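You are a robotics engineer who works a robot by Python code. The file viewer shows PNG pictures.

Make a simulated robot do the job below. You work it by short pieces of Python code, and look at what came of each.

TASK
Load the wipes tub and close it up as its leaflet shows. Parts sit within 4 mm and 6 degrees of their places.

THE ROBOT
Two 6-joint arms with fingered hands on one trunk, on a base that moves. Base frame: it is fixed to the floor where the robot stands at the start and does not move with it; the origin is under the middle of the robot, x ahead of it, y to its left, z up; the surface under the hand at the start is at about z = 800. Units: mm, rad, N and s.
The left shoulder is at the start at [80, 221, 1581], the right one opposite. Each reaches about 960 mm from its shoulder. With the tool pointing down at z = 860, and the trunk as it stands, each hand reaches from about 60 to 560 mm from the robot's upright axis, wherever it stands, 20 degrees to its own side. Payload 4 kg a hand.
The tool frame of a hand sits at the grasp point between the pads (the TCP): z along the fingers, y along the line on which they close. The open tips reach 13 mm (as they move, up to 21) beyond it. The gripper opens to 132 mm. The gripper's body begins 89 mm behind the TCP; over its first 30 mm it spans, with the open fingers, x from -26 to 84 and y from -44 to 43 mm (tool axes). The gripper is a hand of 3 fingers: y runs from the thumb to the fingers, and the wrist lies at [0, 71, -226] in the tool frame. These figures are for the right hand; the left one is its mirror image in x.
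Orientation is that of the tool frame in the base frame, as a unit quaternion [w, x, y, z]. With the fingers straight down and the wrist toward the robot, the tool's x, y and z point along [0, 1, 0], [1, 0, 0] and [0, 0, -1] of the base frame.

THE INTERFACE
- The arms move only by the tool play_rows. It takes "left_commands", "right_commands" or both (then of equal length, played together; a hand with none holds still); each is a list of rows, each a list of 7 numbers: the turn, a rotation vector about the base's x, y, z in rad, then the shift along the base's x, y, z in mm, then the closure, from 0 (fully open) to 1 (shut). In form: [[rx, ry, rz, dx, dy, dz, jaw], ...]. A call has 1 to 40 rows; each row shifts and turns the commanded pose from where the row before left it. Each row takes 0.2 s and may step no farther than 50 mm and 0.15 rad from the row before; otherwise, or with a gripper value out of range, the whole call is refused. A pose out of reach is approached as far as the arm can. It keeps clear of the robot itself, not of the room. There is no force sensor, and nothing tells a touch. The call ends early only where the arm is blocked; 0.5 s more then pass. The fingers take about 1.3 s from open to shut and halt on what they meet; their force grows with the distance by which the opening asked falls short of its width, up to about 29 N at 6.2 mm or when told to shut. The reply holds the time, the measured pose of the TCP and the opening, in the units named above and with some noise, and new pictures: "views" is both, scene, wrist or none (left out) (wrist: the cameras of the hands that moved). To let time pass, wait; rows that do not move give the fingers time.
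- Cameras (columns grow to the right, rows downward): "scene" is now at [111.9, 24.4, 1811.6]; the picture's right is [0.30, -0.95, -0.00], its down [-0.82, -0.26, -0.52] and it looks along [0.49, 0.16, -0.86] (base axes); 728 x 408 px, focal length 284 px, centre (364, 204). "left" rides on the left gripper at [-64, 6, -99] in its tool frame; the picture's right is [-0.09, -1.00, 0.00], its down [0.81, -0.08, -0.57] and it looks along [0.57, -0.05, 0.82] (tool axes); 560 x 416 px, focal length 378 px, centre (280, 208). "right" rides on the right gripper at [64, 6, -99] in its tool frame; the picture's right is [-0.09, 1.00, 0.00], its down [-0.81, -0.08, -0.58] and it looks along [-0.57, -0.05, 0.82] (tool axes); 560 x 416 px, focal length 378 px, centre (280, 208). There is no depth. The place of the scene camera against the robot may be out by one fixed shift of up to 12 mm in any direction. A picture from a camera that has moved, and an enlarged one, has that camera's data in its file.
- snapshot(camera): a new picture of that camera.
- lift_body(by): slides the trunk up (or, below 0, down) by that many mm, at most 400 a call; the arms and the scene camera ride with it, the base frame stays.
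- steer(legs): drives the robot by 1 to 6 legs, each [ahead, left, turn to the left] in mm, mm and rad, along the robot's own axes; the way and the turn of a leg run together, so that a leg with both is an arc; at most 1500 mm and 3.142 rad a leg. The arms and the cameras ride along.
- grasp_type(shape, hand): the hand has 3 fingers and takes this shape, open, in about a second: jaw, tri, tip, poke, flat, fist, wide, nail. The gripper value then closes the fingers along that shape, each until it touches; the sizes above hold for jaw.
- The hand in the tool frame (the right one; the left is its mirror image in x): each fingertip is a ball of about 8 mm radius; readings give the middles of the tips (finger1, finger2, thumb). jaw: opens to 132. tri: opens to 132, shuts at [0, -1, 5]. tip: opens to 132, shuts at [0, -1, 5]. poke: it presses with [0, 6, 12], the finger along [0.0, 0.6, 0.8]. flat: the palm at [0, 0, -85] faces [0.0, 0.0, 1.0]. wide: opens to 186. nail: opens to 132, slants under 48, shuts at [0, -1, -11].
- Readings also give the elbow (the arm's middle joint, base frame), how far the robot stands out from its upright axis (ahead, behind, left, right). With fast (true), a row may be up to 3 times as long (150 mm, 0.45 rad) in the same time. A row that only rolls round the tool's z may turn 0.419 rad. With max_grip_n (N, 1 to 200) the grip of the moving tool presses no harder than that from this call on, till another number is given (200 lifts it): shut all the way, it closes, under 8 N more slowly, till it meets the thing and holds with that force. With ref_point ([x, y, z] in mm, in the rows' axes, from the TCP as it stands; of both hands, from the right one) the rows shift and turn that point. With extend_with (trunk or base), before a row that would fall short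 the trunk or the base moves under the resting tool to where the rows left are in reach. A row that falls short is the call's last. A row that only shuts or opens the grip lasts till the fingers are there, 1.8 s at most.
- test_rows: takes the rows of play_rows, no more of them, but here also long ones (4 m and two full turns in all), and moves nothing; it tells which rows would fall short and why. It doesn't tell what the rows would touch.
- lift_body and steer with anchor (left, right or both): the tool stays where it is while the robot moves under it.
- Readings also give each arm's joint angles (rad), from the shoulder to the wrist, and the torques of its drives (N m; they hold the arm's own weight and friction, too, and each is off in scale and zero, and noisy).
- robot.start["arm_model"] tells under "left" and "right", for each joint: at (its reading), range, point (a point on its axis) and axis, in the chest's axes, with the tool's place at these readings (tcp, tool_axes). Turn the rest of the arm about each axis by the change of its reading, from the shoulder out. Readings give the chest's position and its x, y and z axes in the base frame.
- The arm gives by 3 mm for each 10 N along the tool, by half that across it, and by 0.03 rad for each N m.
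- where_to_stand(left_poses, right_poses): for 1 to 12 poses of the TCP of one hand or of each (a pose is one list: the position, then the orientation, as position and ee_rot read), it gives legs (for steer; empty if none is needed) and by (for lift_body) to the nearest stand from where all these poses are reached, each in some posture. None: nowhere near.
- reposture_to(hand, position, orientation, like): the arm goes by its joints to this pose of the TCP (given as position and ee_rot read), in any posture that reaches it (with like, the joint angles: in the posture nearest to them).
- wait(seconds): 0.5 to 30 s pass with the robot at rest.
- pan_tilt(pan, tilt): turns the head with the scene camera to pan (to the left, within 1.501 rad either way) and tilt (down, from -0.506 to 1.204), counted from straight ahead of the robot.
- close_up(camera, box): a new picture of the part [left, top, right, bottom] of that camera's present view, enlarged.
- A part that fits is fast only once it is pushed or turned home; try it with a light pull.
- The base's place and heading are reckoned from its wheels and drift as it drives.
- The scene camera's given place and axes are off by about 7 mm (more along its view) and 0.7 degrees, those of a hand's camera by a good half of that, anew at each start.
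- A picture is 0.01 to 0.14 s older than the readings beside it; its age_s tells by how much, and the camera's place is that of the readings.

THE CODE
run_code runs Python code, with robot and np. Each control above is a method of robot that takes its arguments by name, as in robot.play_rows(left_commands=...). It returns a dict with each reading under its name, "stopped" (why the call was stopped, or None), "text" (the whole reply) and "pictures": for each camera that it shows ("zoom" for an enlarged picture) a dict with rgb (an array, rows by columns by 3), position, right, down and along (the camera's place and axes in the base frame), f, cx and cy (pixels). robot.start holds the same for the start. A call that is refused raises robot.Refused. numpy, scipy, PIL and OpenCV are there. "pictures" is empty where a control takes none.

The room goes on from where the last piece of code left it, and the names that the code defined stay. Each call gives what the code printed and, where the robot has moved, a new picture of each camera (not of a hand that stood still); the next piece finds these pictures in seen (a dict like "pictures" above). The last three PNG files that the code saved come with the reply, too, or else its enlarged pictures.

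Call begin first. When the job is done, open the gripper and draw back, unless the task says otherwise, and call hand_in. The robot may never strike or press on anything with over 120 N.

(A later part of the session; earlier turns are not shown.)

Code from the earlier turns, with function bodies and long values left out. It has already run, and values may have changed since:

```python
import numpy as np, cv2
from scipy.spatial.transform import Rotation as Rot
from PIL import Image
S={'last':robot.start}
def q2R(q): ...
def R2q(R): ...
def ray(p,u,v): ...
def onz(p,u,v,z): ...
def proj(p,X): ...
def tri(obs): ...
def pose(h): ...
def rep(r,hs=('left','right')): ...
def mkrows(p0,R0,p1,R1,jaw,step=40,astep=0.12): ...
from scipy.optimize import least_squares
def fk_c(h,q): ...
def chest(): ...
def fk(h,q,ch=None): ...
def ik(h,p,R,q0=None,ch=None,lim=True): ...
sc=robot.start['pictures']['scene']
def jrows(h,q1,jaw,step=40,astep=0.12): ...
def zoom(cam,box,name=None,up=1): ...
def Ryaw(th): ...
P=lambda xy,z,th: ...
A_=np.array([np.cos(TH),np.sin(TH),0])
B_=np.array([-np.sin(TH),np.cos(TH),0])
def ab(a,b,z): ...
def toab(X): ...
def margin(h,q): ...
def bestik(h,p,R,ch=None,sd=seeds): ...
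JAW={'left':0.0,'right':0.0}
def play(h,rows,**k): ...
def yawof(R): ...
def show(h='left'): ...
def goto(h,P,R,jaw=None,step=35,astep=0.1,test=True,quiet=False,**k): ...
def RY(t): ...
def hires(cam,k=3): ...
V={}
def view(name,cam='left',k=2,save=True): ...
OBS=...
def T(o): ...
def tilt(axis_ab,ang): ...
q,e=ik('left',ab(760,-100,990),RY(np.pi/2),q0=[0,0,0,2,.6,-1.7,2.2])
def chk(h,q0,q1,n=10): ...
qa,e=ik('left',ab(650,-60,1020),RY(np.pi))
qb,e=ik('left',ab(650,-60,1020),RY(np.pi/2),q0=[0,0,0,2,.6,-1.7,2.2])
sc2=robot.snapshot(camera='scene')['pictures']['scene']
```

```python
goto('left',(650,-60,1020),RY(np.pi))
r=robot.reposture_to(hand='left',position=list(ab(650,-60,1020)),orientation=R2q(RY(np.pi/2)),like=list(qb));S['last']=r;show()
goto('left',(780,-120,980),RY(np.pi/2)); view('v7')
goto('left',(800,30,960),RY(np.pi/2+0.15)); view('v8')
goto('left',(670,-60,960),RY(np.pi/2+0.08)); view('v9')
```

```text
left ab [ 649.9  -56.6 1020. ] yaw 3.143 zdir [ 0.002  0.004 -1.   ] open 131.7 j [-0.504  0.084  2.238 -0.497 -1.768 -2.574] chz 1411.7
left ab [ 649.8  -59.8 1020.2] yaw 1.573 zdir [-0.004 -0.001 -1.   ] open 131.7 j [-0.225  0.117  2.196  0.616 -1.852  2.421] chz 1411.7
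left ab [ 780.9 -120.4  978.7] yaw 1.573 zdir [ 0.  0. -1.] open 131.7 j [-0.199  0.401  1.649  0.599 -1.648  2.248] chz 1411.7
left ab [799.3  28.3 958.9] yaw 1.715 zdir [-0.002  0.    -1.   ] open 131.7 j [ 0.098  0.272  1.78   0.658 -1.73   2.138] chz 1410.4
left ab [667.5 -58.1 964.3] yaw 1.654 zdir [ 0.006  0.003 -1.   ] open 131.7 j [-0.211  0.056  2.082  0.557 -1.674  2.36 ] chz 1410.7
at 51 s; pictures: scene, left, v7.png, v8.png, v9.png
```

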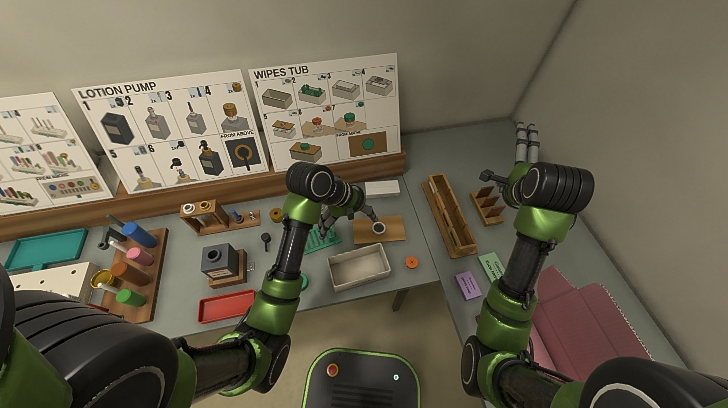

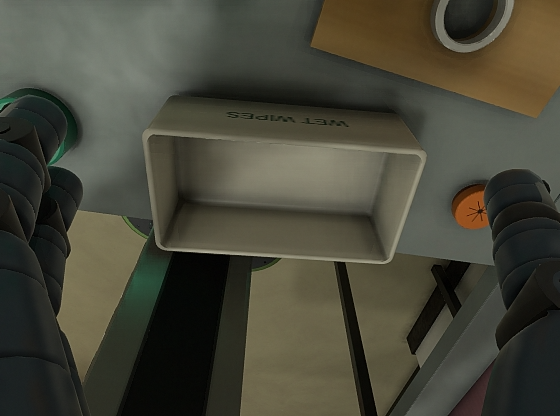

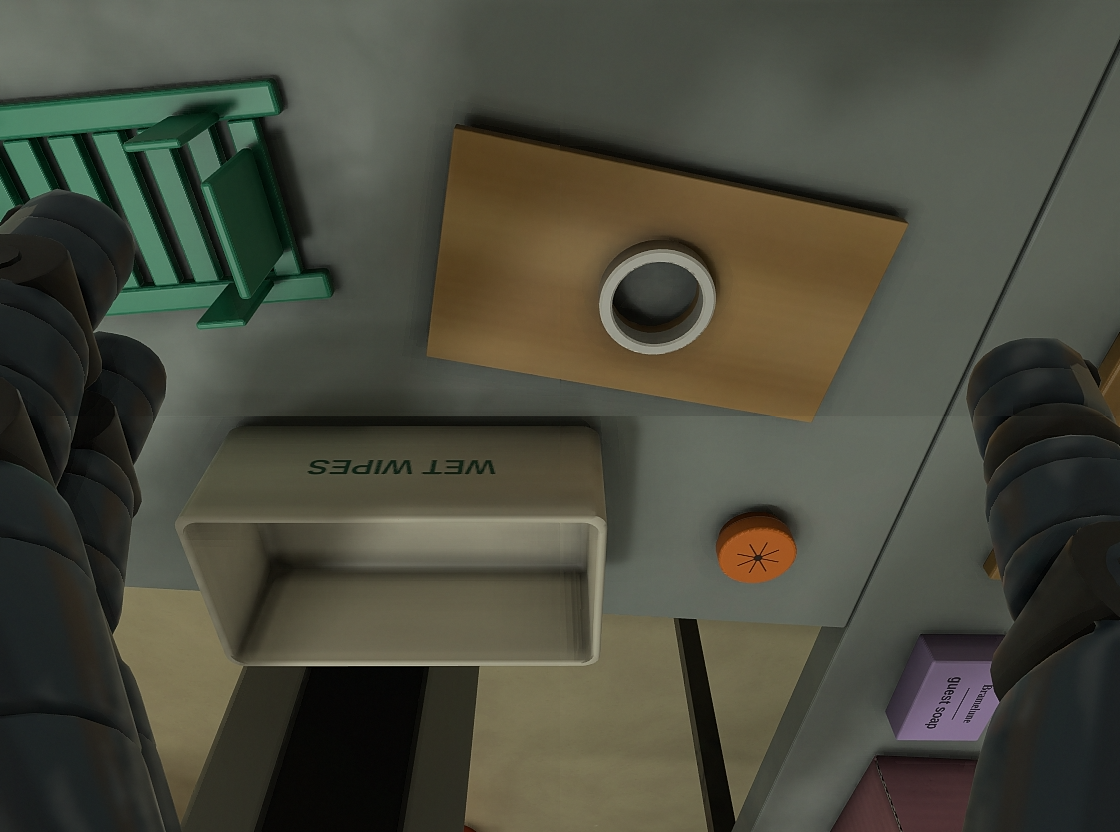

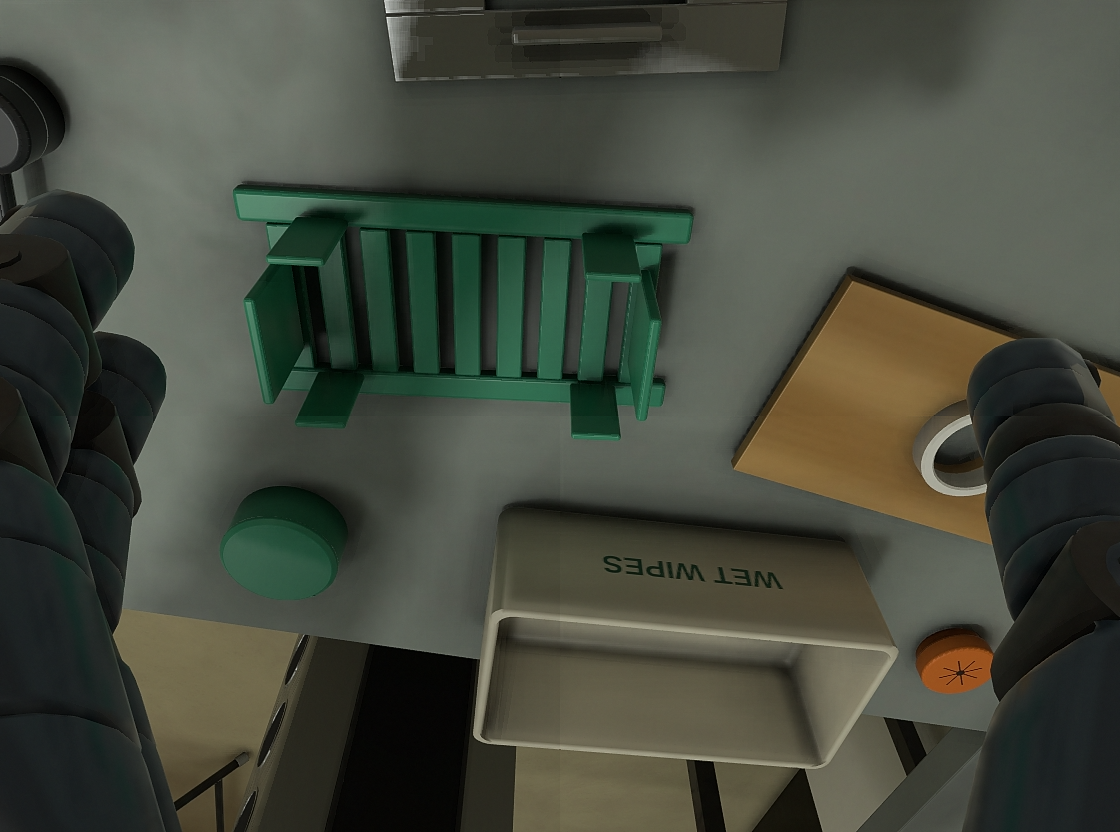

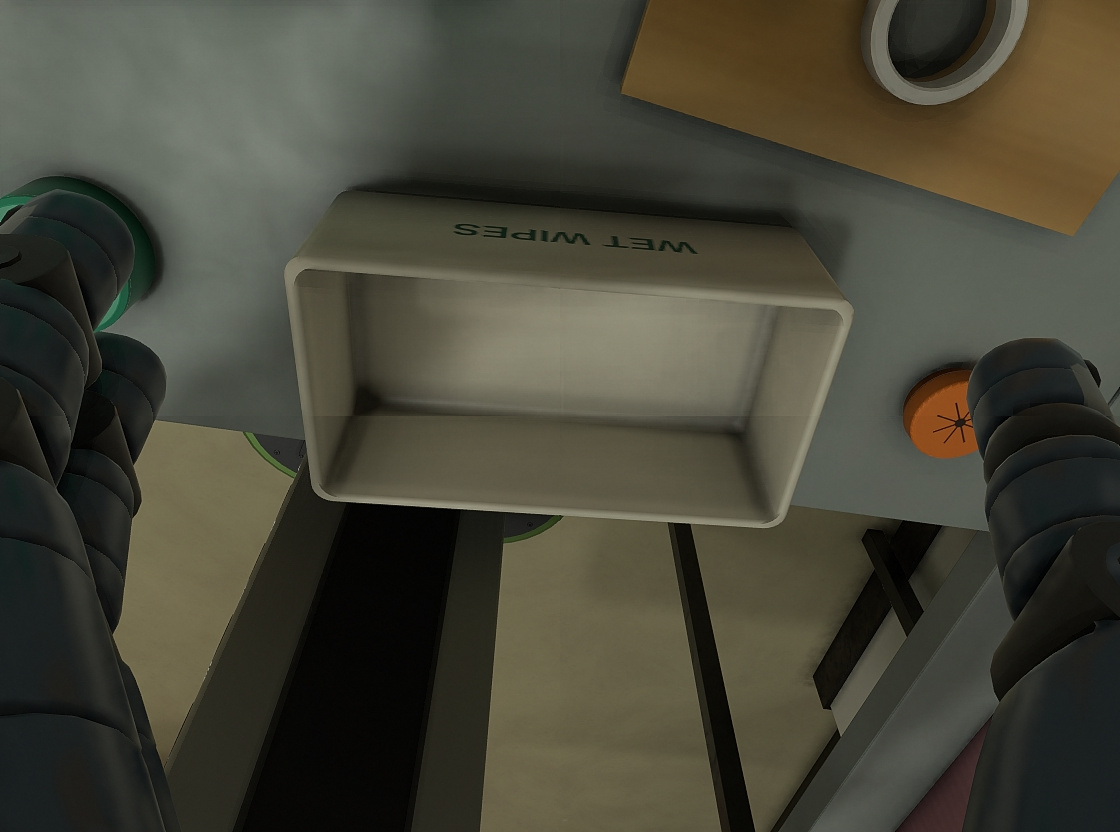

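```python
add=dict(v5=dict(L1=(535,145),L2=(806,200),L3=(703,674),L4=(448,633),valve=(210,610),collar=(625.5,423.5),P1=(981,64)),
v6=dict(L1=(342,209),L2=(584,159),L3=(616,501),L4=(438,558),valve=(269,628.5),collar=(508,388)),
v7=dict(L2=(455,127),L3=(907,223),L4=(811,421),L1=(427,356),valve=(758,557.5),collar=(657,301)),
v8=dict(L2=(853,277),L1=(733,468),valve=(960,673),P1=(779,70)),
v9=dict(L1=(622,93),L4=(1073,236),valve=(960,423)))
for v,d in add.items():
    for n,uv in d.items(): OBS[n][v]=uv
def corr(v,x,y=np.zeros(6)):
    raw=v['raw']; M=np.array([raw['right'],raw['down'],raw['along']]).T
    M=Rot.from_matrix(M).as_matrix()
    M2=M@Rot.from_rotvec(x[3:]+y[3:]).as_matrix()
    return dict(v,position=raw['position']+M@(x[:3]+y[:3]),right=M2[:,0],down=M2[:,1],along=M2[:,2])
names=['L1','L2','L3','L4','valve','collar','P1']; vs=['v%d'%i for i in range(1,10)]
X0=np.array([tri([(V[k],*uv) for k,uv in OBS[n].items()])[0] for n in names])
def res(z,sp=0.4,sr=0.001):
    x=z[:6];X=z[6:6+3*len(names)].reshape(-1,3);Y=z[6+3*len(names):].reshape(-1,6)
    cv={k:corr(V[k],x,Y[i]) for i,k in enumerate(vs)}
    o=[]
    for n,P in zip(names,X):
        for k,uv in OBS[n].items(): o+=list((proj(cv[k],P)-uv-0.5)/0.8)
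    return np.r_[o,x[:3]/4,x[3:]/0.008,(Y[:,:3]/sp).ravel(),(Y[:,3:]/sr).ravel()]
s=least_squares(res,np.r_[np.zeros(6),X0.ravel(),np.zeros(6*len(vs))],x_scale='jac')
cov=np.linalg.inv(s.jac.T@s.jac)
print(s.x[:3],s.x[3:6]*1000,np.sqrt(np.diag(cov))[:6]*[1,1,1,1000,1000,1000],s.cost)
X=s.x[6:6+3*len(names)].reshape(-1,3);print(toab(X));Y=s.x[6+3*len(names):].reshape(-1,6);print(Y*[1,1,1,1000,1000,1000])
CAL={'left':s.x[:6].copy()}
for i,k in enumerate(vs): V[k]=corr(V[k],CAL['left'],Y[i])
for n,o in OBS.items(): print(n,*T(o))
```

```text
[-2.204  2.674  3.317] [1.764 3.84  5.218] [0.445 0.744 0.97  1.819 1.485 1.709] 39.051608071532904
[[ 681.386  -74.378  810.026]
 [ 772.31   -84.579  809.257]
 [ 753.834 -250.476  809.941]
 [ 663.129 -240.474  809.752]
 [ 584.603 -234.911  815.865]
 [ 717.6   -162.483  818.194]
 [ 829.679  -33.19   803.138]]
[[ 0.042  0.147 -0.07  -0.225 -0.311  1.087]
 [ 0.066 -0.415 -0.086  0.737 -0.002  0.572]
 [-0.437 -0.288 -0.14   0.452 -0.482 -0.543]
 [ 0.064  0.544  0.289 -1.163  0.146  0.198]
 [-0.053 -0.356  0.519  0.769 -0.159 -0.353]
 [-0.059  0.345 -0.152 -0.551 -0.184 -0.65 ]
 [-0.189  0.214 -0.091 -0.377 -0.328  0.246]
 [ 0.505 -0.439 -0.239  0.981  1.228 -0.526]
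 [ 0.04   0.274  0.004 -0.596  0.152  0.051]]
L1 [681.2 -74.2 809.9] [[0.7, -0.1], [-0.2, -0.4], [-0.4, -0.8], [-0.3, 0.1], [0.4, -0.5], [-0.0, 0.6], [-0.1, -0.2], [0.9, -0.1], [-0.1, 0.9]]
L2 [772.2 -84.5 808.9] [[0.8, -0.4], [0.8, -0.4], [0.4, -0.5], [0.6, 1.0], [-1.3, 1.4], [-0.4, -0.7], [0.4, 0.9], [0.0, 1.6]]
L3 [ 753.7 -250.6  809.5] [[-1.3, 0.4], [0.7, 0.8], [0.1, 0.0], [0.7, -0.5], [-0.4, -0.2], [-0.2, -0.7], [0.6, 0.0]]
L4 [ 663.  -240.4  809.5] [[-0.1, -0.1], [-0.4, -0.3], [1.2, -0.0], [-0.3, 1.1], [0.2, -0.9], [-0.3, 0.4], [-0.0, 0.2], [-0.7, 0.1]]
valve [ 584.4 -235.   815.4] [[0.4, -0.1], [0.9, -1.5], [0.8, 0.5], [0.0, 0.6], [0.0, 0.6], [0.2, -0.4], [0.2, 1.0]]
P1 [829.6 -33.1 802.9] [[0.2, 0.7], [0.7, 0.3], [-0.7, 0.0], [-0.2, -0.5], [-0.3, -0.0], [-0.5, -0.3]]
collar [ 717.4 -162.4  818.1] [[-0.2, -0.6], [0.3, -1.1], [0.4, 0.5], [1.2, -0.1], [0.4, 0.5], [0.4, 1.3], [-0.1, 1.7]]
Wr1 [719.7 -19.5 844.5] [[-0.1, -0.2], [0.5, 0.7], [-0.2, -0.8]]
Wr2 [757.4 -12.4 844.8] [[-0.2, -1.1], [-0.1, 0.5], [-0.1, 0.6]]
railN [706.4 -35.1 805.9] [[-0.7, 0.9], [1.0, 0.3], [0.5, -1.5]]
wipeNR [ 836.7 -267.   823.2] [[0.1, -0.4], [0.4, 0.1], [-0.8, -0.6], [-0.3, 0.8]]
wipeFR [ 888.9 -271.5  824.6] [[-1.7, 0.0], [0.8, 0.4], [0.0, 0.6], [1.0, -0.6]]
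wipeNL [ 849.8 -150.6  822.2] [[-0.9, -1.2], [2.5, 1.7], [-2.8, -0.2], [-0.0, -0.3]]
wipeFL [ 902.6 -156.6  823. ] [[0.7, 0.8], [-0.5, 0.4], [-0.1, -1.2]]
tubNR [ 557.1 -154.9  863.4] [[0.1, 0.0], [-0.2, -0.2]]
tubFR [ 645.1 -147.1  862.6] [[-0.6, -0.6], [-0.1, -1.2], [0.9, 1.3]]
at 51 s; pictures: none, as the robot has not moved
```

```python
def view(name,cam='left',k=2,save=True):
    im,ps=hires(cam,k); p=ps[0]
    v=dict(rgb=im,f=p['f'],cx=p['cx'],cy=p['cy'],cam=cam)
    v['raw']={key:np.mean([q[key] for q in ps],0) for key in ('position','right','down','along')}
    if cam!='scene': v['tcp']=pose(cam)
    v=corr(v,CAL.get(cam,np.zeros(6)))
    V[name]=v
    if save: Image.fromarray(im).save(name+'.png')
    return v
def loc(fr,u,w,z):
    # part frame: fr=(a,b,yaw); u along the long side (about +b), w across (about +a)
    a,b,t=fr; u=np.asarray(u,float);w=np.asarray(w,float);z=np.asarray(z,float)+0*u
    aa=a+w*np.cos(t)-u*np.sin(t); bb=b+w*np.sin(t)+u*np.cos(t)
    return aa[...,None]*A_+bb[...,None]*B_+z[...,None]*np.array([0,0,1.])
def toloc(fr,X):
    p=toab(X); a,b,t=fr; da=p[...,0]-a; db=p[...,1]-b
    return np.stack([-da*np.sin(t)+db*np.cos(t),da*np.cos(t)+db*np.sin(t),p[...,2]],-1)
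def ortho(v,fr,z,hu=100,hw=60,s=6,grid=10,gain=1.4):
    v=V[v] if isinstance(v,str) else v
    uu,ww=np.meshgrid(hu-(np.arange(int(2*hu*s)))/s,hw-(np.arange(int(2*hw*s)))/s)
    P=proj(v,loc(fr,uu,ww,z).reshape(-1,3)).reshape(*uu.shape,2)-0.5
    im=cv2.remap(v['rgb'],P[...,0].astype(np.float32),P[...,1].astype(np.float32),cv2.INTER_CUBIC)
    im=np.clip(im*gain,0,255).astype(np.uint8)
    if grid:
        ov=im.copy()
        for g in np.arange(-(hu//grid)*grid,hu+1,grid):
            x=int(round((hu-g)*s)); cv2.line(ov,(x,0),(x,im.shape[0]),(255,255,0) if g==0 else (0,200,255),1)
        for g in np.arange(-(hw//grid)*grid,hw+1,grid):
            y=int(round((hw-g)*s)); cv2.line(ov,(0,y),(im.shape[1],y),(255,255,0) if g==0 else (0,200,255),1)
        im=(0.7*im+0.3*ov).astype(np.uint8)
    return im
def save(n,im): Image.fromarray(im).save(n)
TUB=(596,-66,0.06)
save('a.png',np.vstack([ortho(k,TUB,863) for k in ('v1','v9')]))
save('b.png',np.vstack([ortho(k,TUB,863) for k in ('v7','v4')]))
RACK=(726,47,0.18)
save('c.png',np.vstack([ortho(k,RACK,807) for k in ('v2','v8')]))
```

```text
at 51 s; pictures: a.png, b.png, c.png
```

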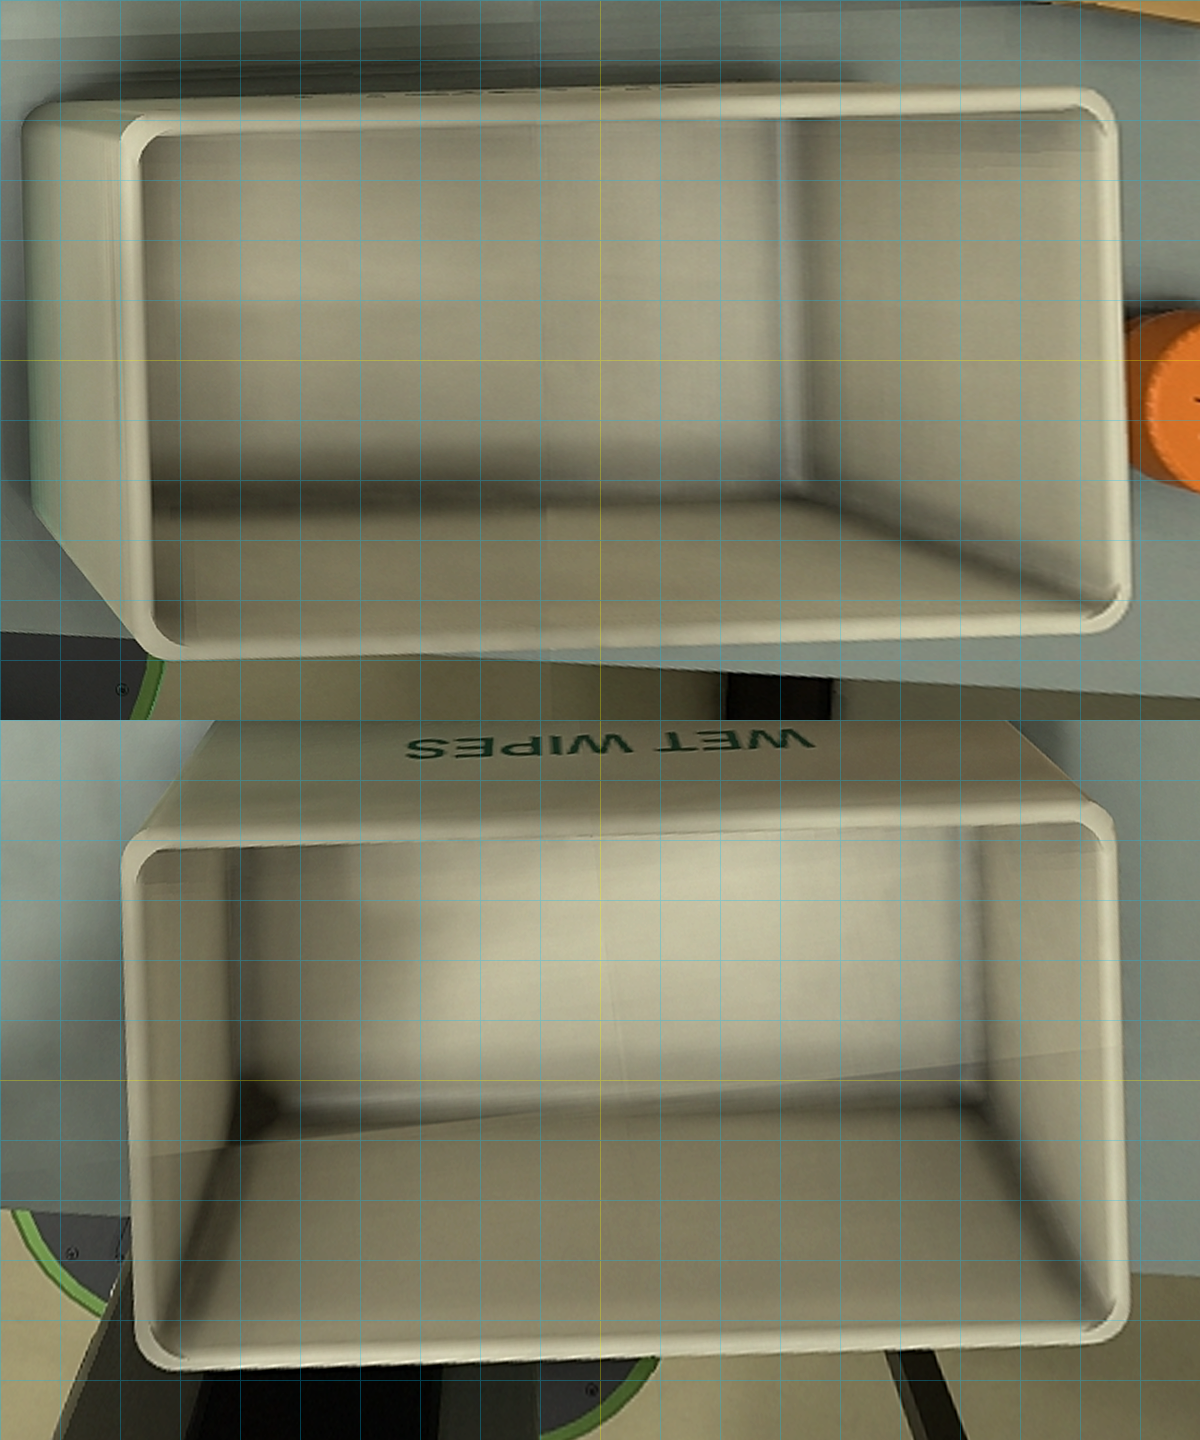

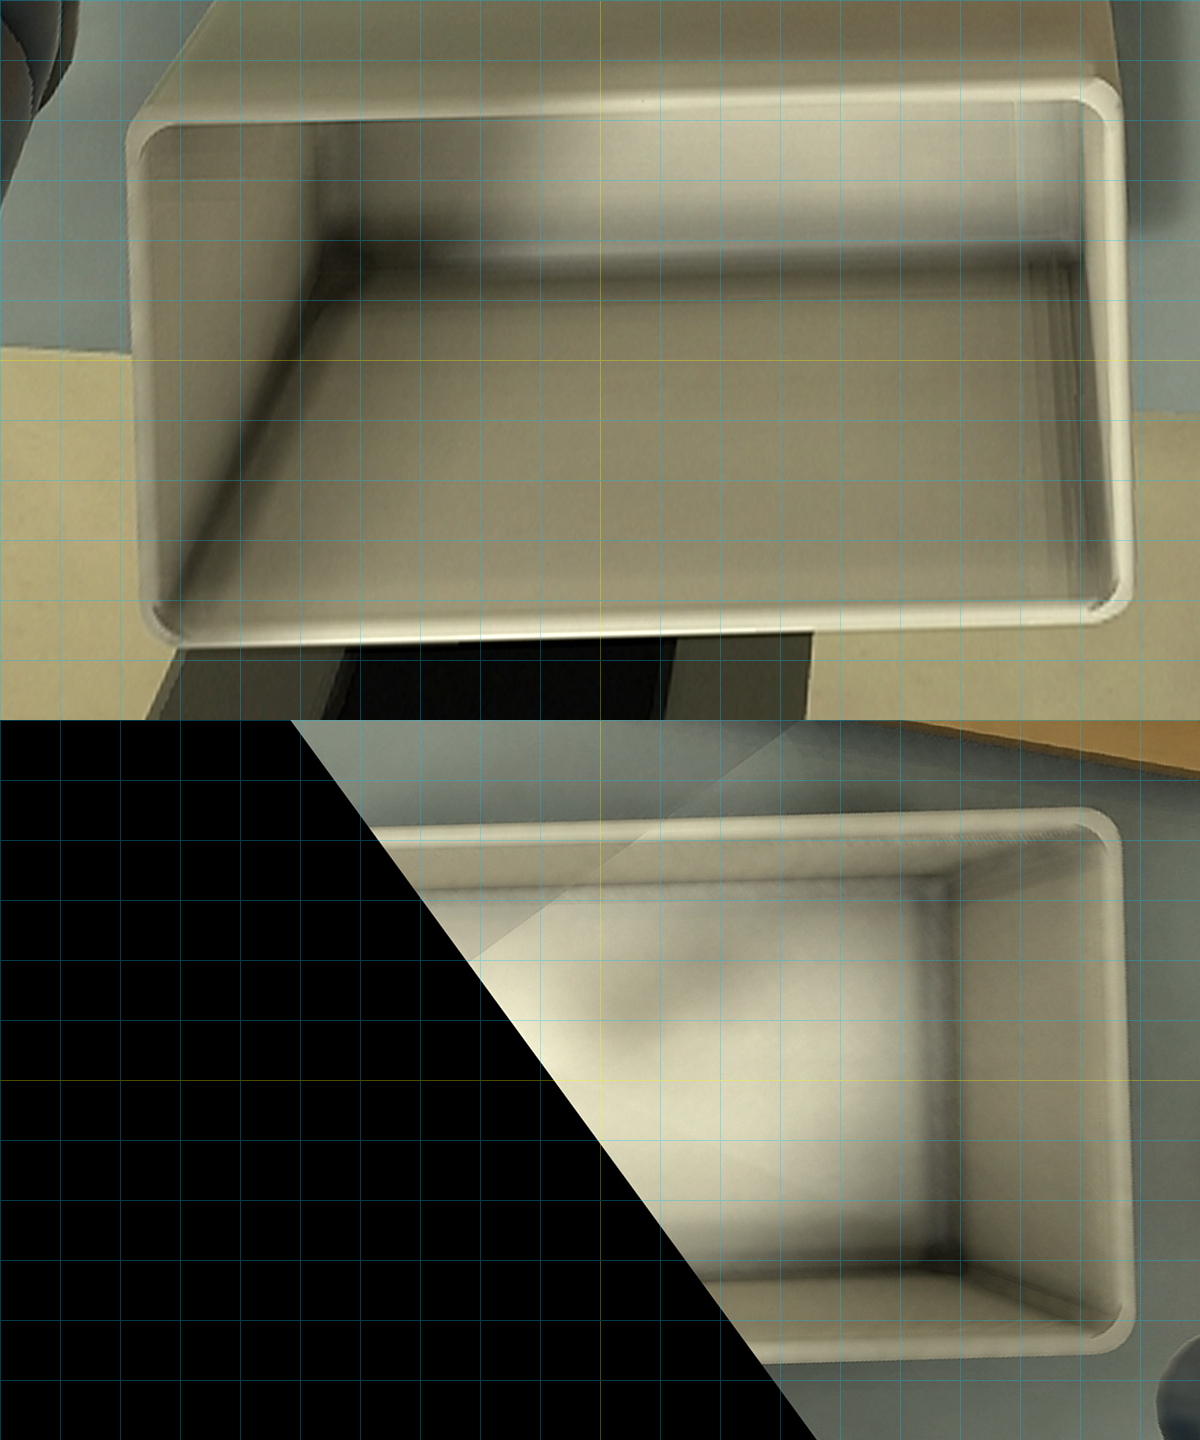

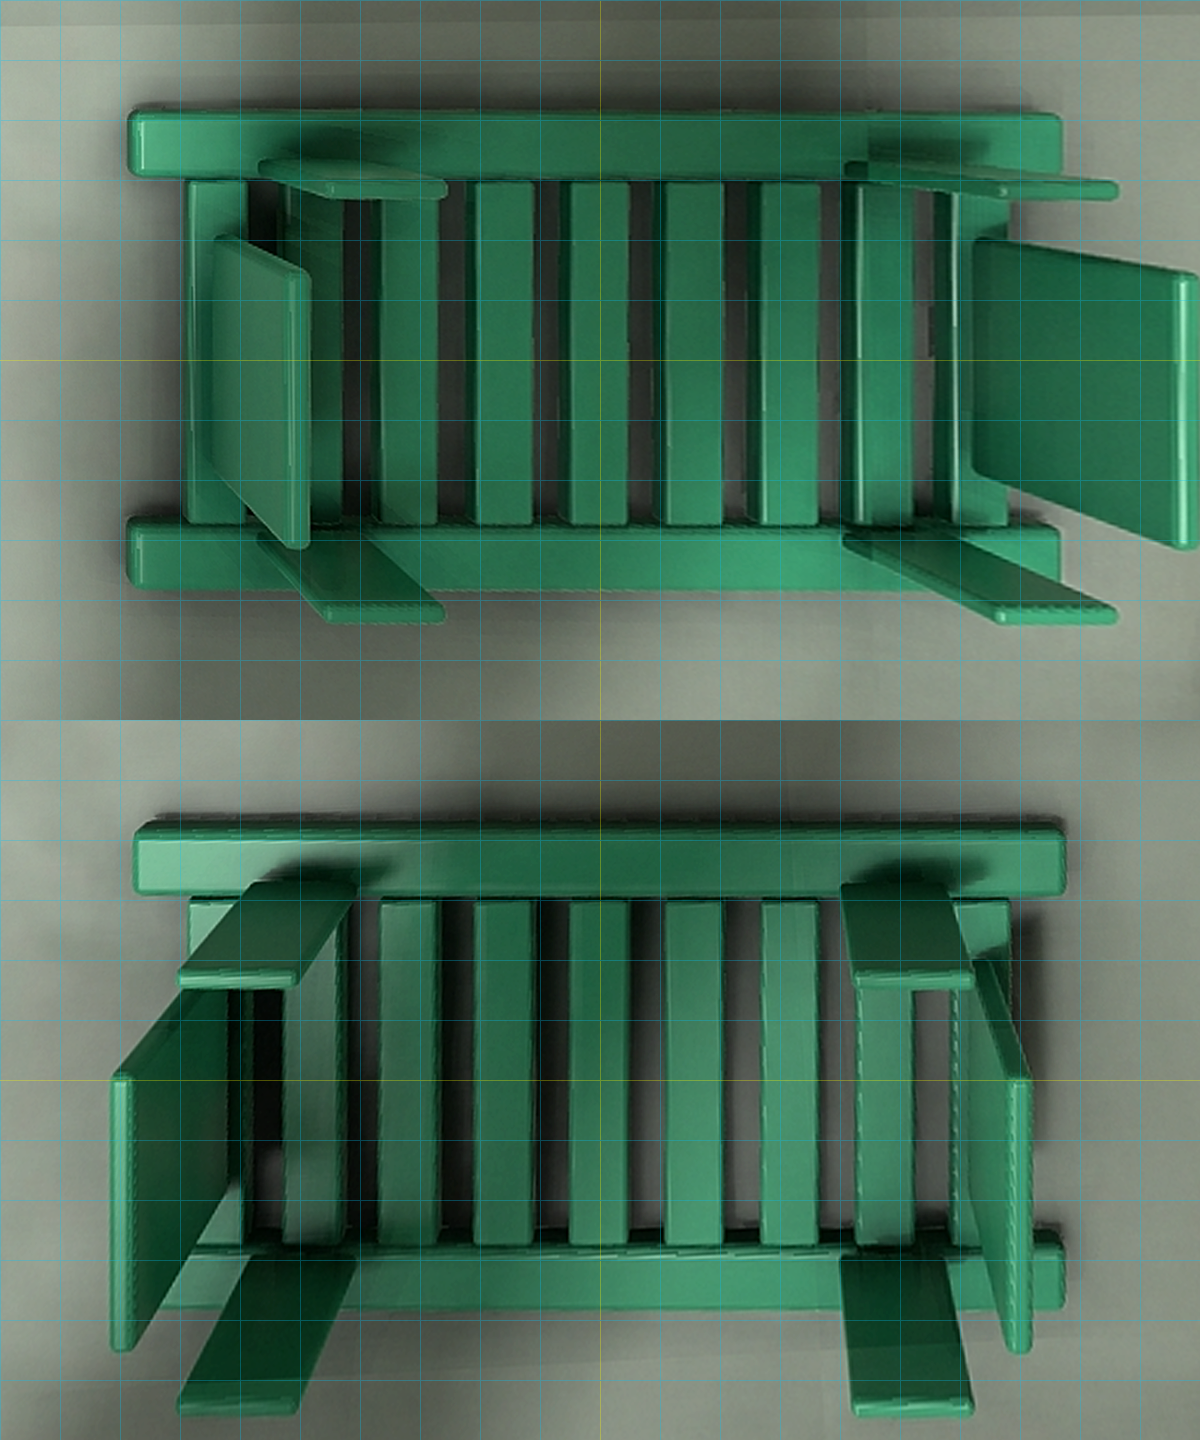

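```python
TUB=tuple(toab(loc((596,-66,0.06),-4.6,-2.3,0))[:2])+(0.091,)
RACK=tuple(toab(loc((726,47,0.18),0,1.5,0))[:2])+(0.18,)
print(TUB,RACK)
cam=sc2['position'];print(cam,toab(cam))
cands=[]
for P in [(620,-380,1400),(650,-330,1380),(600,-420,1350),(680,-400,1330)]:
    p=ab(*P); d=(p-cam)/np.linalg.norm(p-cam)
    e1=np.cross(d,[0,0,1]);e1/=np.linalg.norm(e1);e2=np.cross(e1,d)
    for sg in (1,-1):
      for ph in np.arange(0,np.pi+.01,np.pi/6):
        z=np.cos(ph)*e1+np.sin(ph)*e2; x=sg*d; R=Rot.from_matrix(np.array([x,np.cross(z,x),z]).T)
        q,e=ik('right',p,R)
        if e<1: cands.append((margin('right',q),P,sg,ph,q,R))
for c_ in sorted(cands,key=lambda c:-c[0])[:10]: print(c_[:5])
```

```text
(np.float64(593.9799731879544), np.float64(-70.72963969860466), 0.091) (np.float64(727.4757655391821), np.float64(47.26854436013874), 0.18)
[ 298.7   72.6 1644.3] [ 306.715  -20.448 1644.3  ]
(np.float64(0.8562507518207236), (650, -330, 1380), -1, np.float64(0.5235987755982988), array([-0.454,  0.41 ,  0.   ,  1.709,  0.705,  1.101,  0.237]))
(np.float64(0.8248147691074759), (680, -400, 1330), -1, np.float64(0.5235987755982988), array([-0.309,  0.449,  0.   ,  1.496,  0.678,  1.182,  0.414]))
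(np.float64(0.818972550939743), (600, -420, 1350), -1, np.float64(0.5235987755982988), array([-0.249,  0.327,  0.   ,  1.747,  0.707,  1.131,  0.259]))
(np.float64(0.8109485935332295), (680, -400, 1330), -1, np.float64(1.0471975511965976), array([-0.183,  0.169,  0.   ,  1.755,  0.276,  0.702,  0.782]))
(np.float64(0.7968704257761092), (620, -380, 1400), -1, np.float64(0.5235987755982988), array([-0.33 ,  0.405,  0.   ,  1.769,  0.677,  1.066,  0.239]))
(np.float64(0.5925475060124725), (650, -330, 1380), -1, np.float64(1.0471975511965976), array([-0.336,  0.115,  0.   ,  1.973,  0.398,  0.583,  0.57 ]))
(np.float64(0.5918425822508224), (680, -400, 1330), -1, np.float64(1.5707963267948966), array([ 0.081,  0.015,  0.   ,  1.956,  2.27 , -0.606, -1.188]))
(np.float64(0.5804167684874324), (600, -420, 1350), -1, np.float64(1.0471975511965976), array([-0.124,  0.032,  0.   ,  1.985,  0.377,  0.637,  0.611]))
(np.float64(0.5557696404256869), (680, -400, 1330), 1, np.float64(1.5707963267948966), array([-0.212,  0.208,  0.   ,  1.716, -2.297, -1.451,  0.458]))
(np.float64(0.5479571207233414), (600, -420, 1350), 1, np.float64(1.5707963267948966), array([-0.156,  0.075,  0.   ,  1.948, -2.314, -1.444,  0.329]))
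at 51 s; pictures: none, as the robot has not moved
```

```python
c_=[c for c in cands if c[1]==(600,-420,1350) and c[2]==-1 and abs(c[3]-np.pi/3)<.01][0]
chk('right',np.array(S['last']['right_joint angles']),c_[4],5)
rows=jrows('right',c_[4],0); print(robot.test_rows(right_commands=rows)['text'])
play('right',rows); show('right')
r=robot.pan_tilt(pan=-0.55,tilt=0.55);S['last']=r
def sideview(name=None,s=4):
    p,R=pose('right'); M=R.as_matrix()
    sp=robot.snapshot(camera='scene')['pictures']['scene']; u,v=proj(sp,p+M@[0,0,-40])
    z=zoom('scene',[u-107,v-60,u+107,v+60])
    yy,zz=np.meshgrid(-100+np.arange(200*s)/s,-100+np.arange(125*s)/s)
    X=p+yy[...,None]*M[:,1]+zz[...,None]*M[:,2]
    P=proj(z,X.reshape(-1,3)).reshape(*yy.shape,2)-.5
    im=cv2.remap(z['rgb'],P[...,0].astype(np.float32),P[...,1].astype(np.float32),cv2.INTER_CUBIC)
    ov=im.copy()
    for g in range(-100,101,10):
        cv2.line(ov,((g+100)*s,0),((g+100)*s,1000),(255,255,0) if g==0 else (0,200,255),1); cv2.line(ov,(0,(g+100)*s),(1000,(g+100)*s),(255,255,0) if g==0 else (0,200,255),1)
    print(S['last']['right_opening'],S['last']['right_fingertips'])
    return (0.7*im+0.3*ov).astype(np.uint8)
def grip(h,j,n=1,**k):
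    r=play(h,[[0,0,0,0,0,0,j]]*n,**k); return r
ims=[sideview()]
for j in (0.3,0.59,0.95):
    grip('right',j,2); ims.append(sideview())
save('a.png',np.vstack([np.hstack(ims[:2]),np.hstack(ims[2:])]))
```

```text
[ 666. -452. 1146.] max a 700.0 min z 1062.0
[ 729. -444. 1212.] max a 753.0 min z 1131.0
[ 749. -427. 1282.] max a 807.0 min z 1210.0
[ 727. -416. 1338.] max a 806.0 min z 1223.0
[ 673. -414. 1363.] max a 755.0 min z 1231.0
[ 600. -420. 1350.] max a 669.0 min z 1228.0
every row is in reach
right fingertips at the last pose, as now bent (base frame): [[641.0, -258.0, 1328.0], [658.0, -270.0, 1315.0], [756.0, -182.0, 1384.0]]
right ab [ 603.6 -419.9 1349.1] yaw 3.485 zdir [-0.138 -0.654  0.744] open 131.6 j [-0.129  0.024  1.997  0.386  0.634  0.6  ] chz 1410.7
131.6 [[12.1, 74.0, 4.9], [-12.2, 74.0, 5.0], [0.4, -75.8, 3.6]]
92.7 [[12.1, 53.9, 4.6], [-11.8, 54.3, 4.8], [-0.6, -55.2, 3.5]]
53.3 [[11.8, 35.8, 4.6], [-11.8, 35.0, 4.8], [0.1, -36.1, 3.4]]
6.7 [[11.5, 7.9, 3.7], [-12.5, 7.7, 3.7], [0.2, -7.8, 1.8]]
at 62 s; pictures: scene, right, a.png
```

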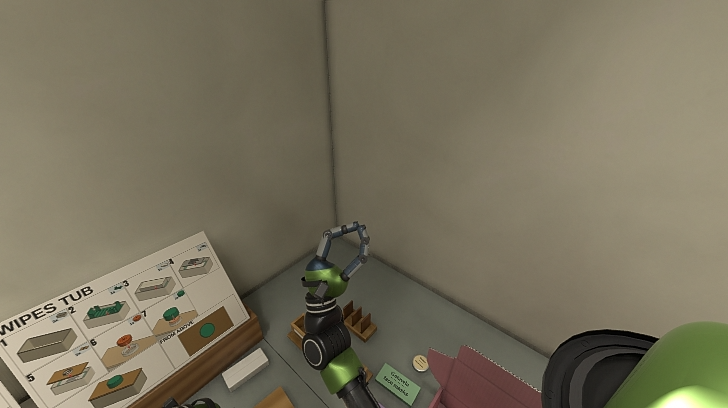

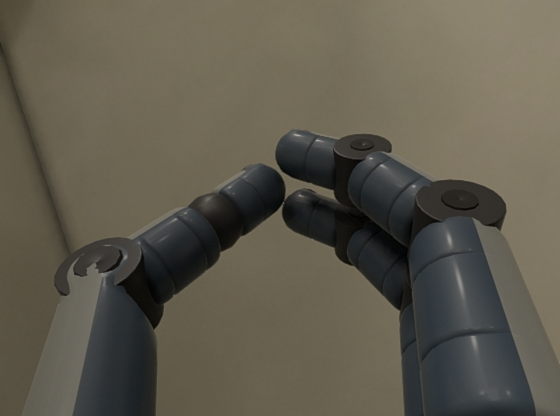

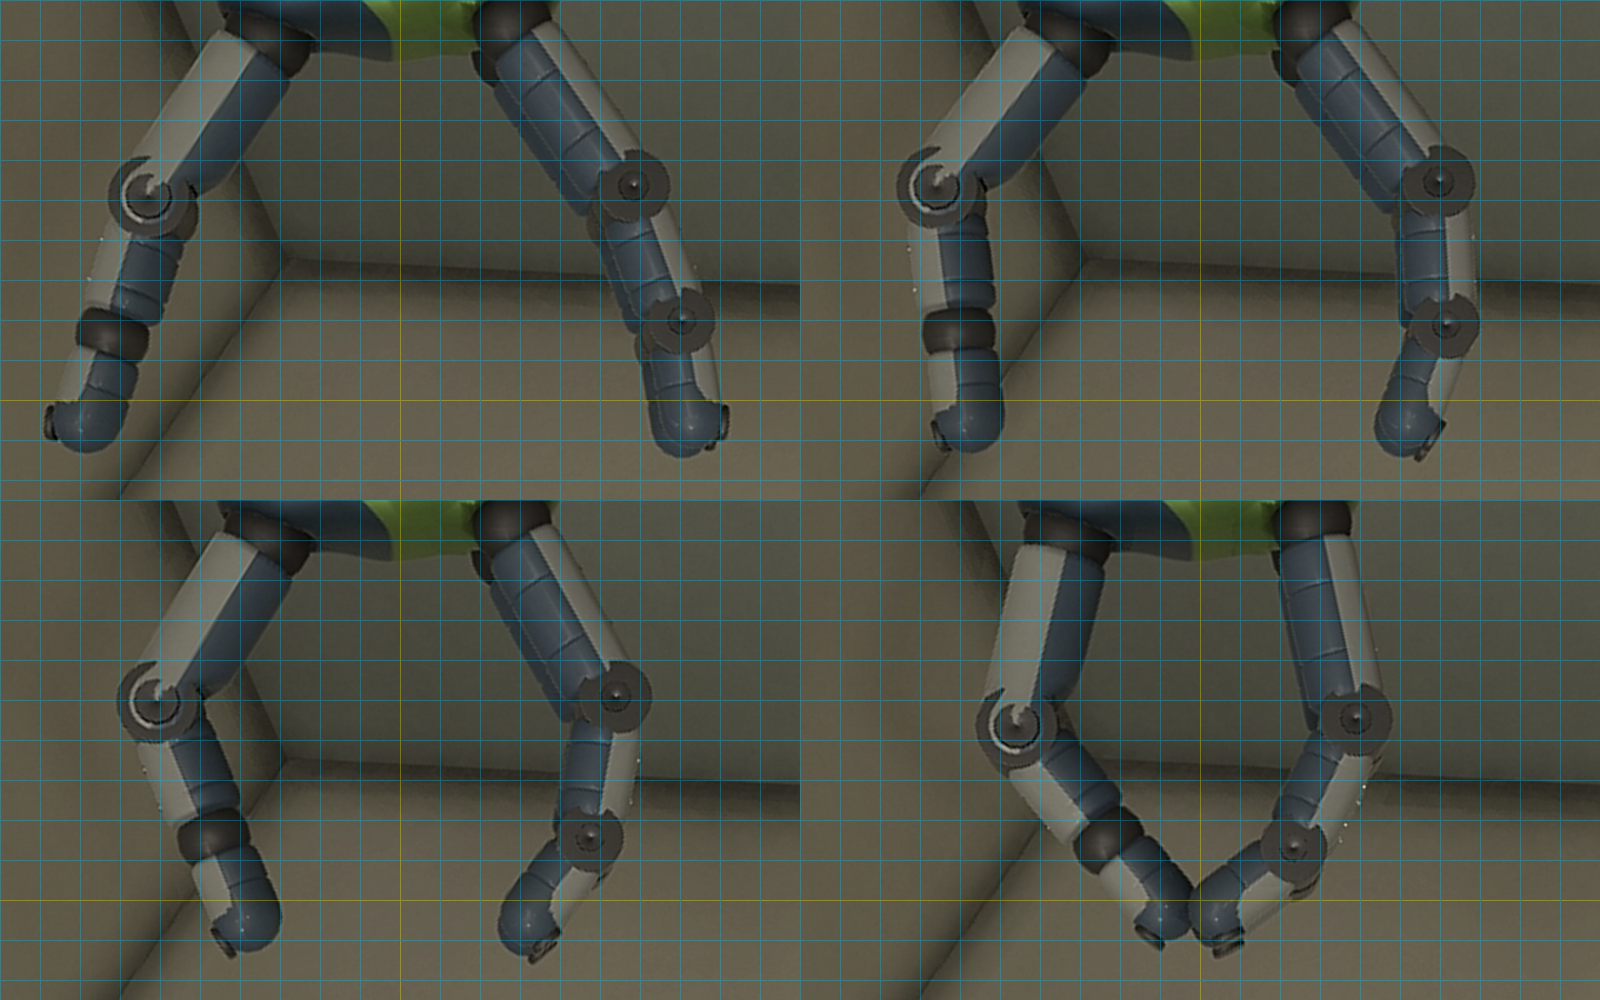

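```python
out=[]
for shp,js in (('wide',(0.3,0.5,0.7,0.84)),('tip',(0.1,0.3,0.59,0.77)),('nail',(0.3,0.59,0.77,0.9))):
    r=robot.grasp_type(shape=shp,hand='right');S['last']=r;JAW['right']=0
    ims=[]
    for j in js:
        grip('right',j,2); ims.append(sideview())
    save(shp+'.png',np.vstack([np.hstack(ims[:2]),np.hstack(ims[2:])]))
r=robot.grasp_type(shape='jaw',hand='right');S['last']=r;JAW['right']=0
```

```text
131.6 [[11.4, 74.3, 5.2], [-12.7, 73.2, 4.9], [-0.2, -74.0, 4.1]]
91.9 [[11.4, 53.9, 4.7], [-12.7, 53.4, 5.5], [-0.1, -55.3, 4.2]]
55.4 [[12.5, 36.1, 4.7], [-11.8, 36.1, 5.2], [-0.6, -36.7, 4.9]]
28.3 [[12.5, 21.9, 4.8], [-12.3, 22.0, 5.7], [-0.7, -23.5, 4.0]]
119.2 [[12.7, 66.6, 6.7], [-11.3, 66.6, 5.7], [0.1, -68.3, 5.8]]
92.1 [[11.4, 54.2, 4.9], [-11.0, 53.5, 5.5], [0.0, -55.1, 5.0]]
52.4 [[11.7, 35.3, 5.6], [-11.8, 35.5, 5.5], [0.8, -35.6, 3.4]]
31.6 [[11.7, 22.9, 5.1], [-11.7, 22.9, 5.5], [0.7, -24.9, 3.2]]
92.8 [[11.6, 55.1, 5.4], [-11.6, 55.2, 4.9], [0.4, -54.5, 4.0]]
54.9 [[11.4, 33.4, -6.4], [-12.0, 33.9, -6.1], [-0.2, -33.9, -8.2]]
30.5 [[12.2, 22.9, -11.7], [-11.7, 23.2, -11.1], [0.3, -23.4, -12.4]]
12.7 [[12.3, 14.6, -10.0], [-12.3, 14.9, -10.6], [0.5, -15.0, -12.1]]
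at 82 s; pictures: scene, right, wide.png, tip.png, nail.png
```

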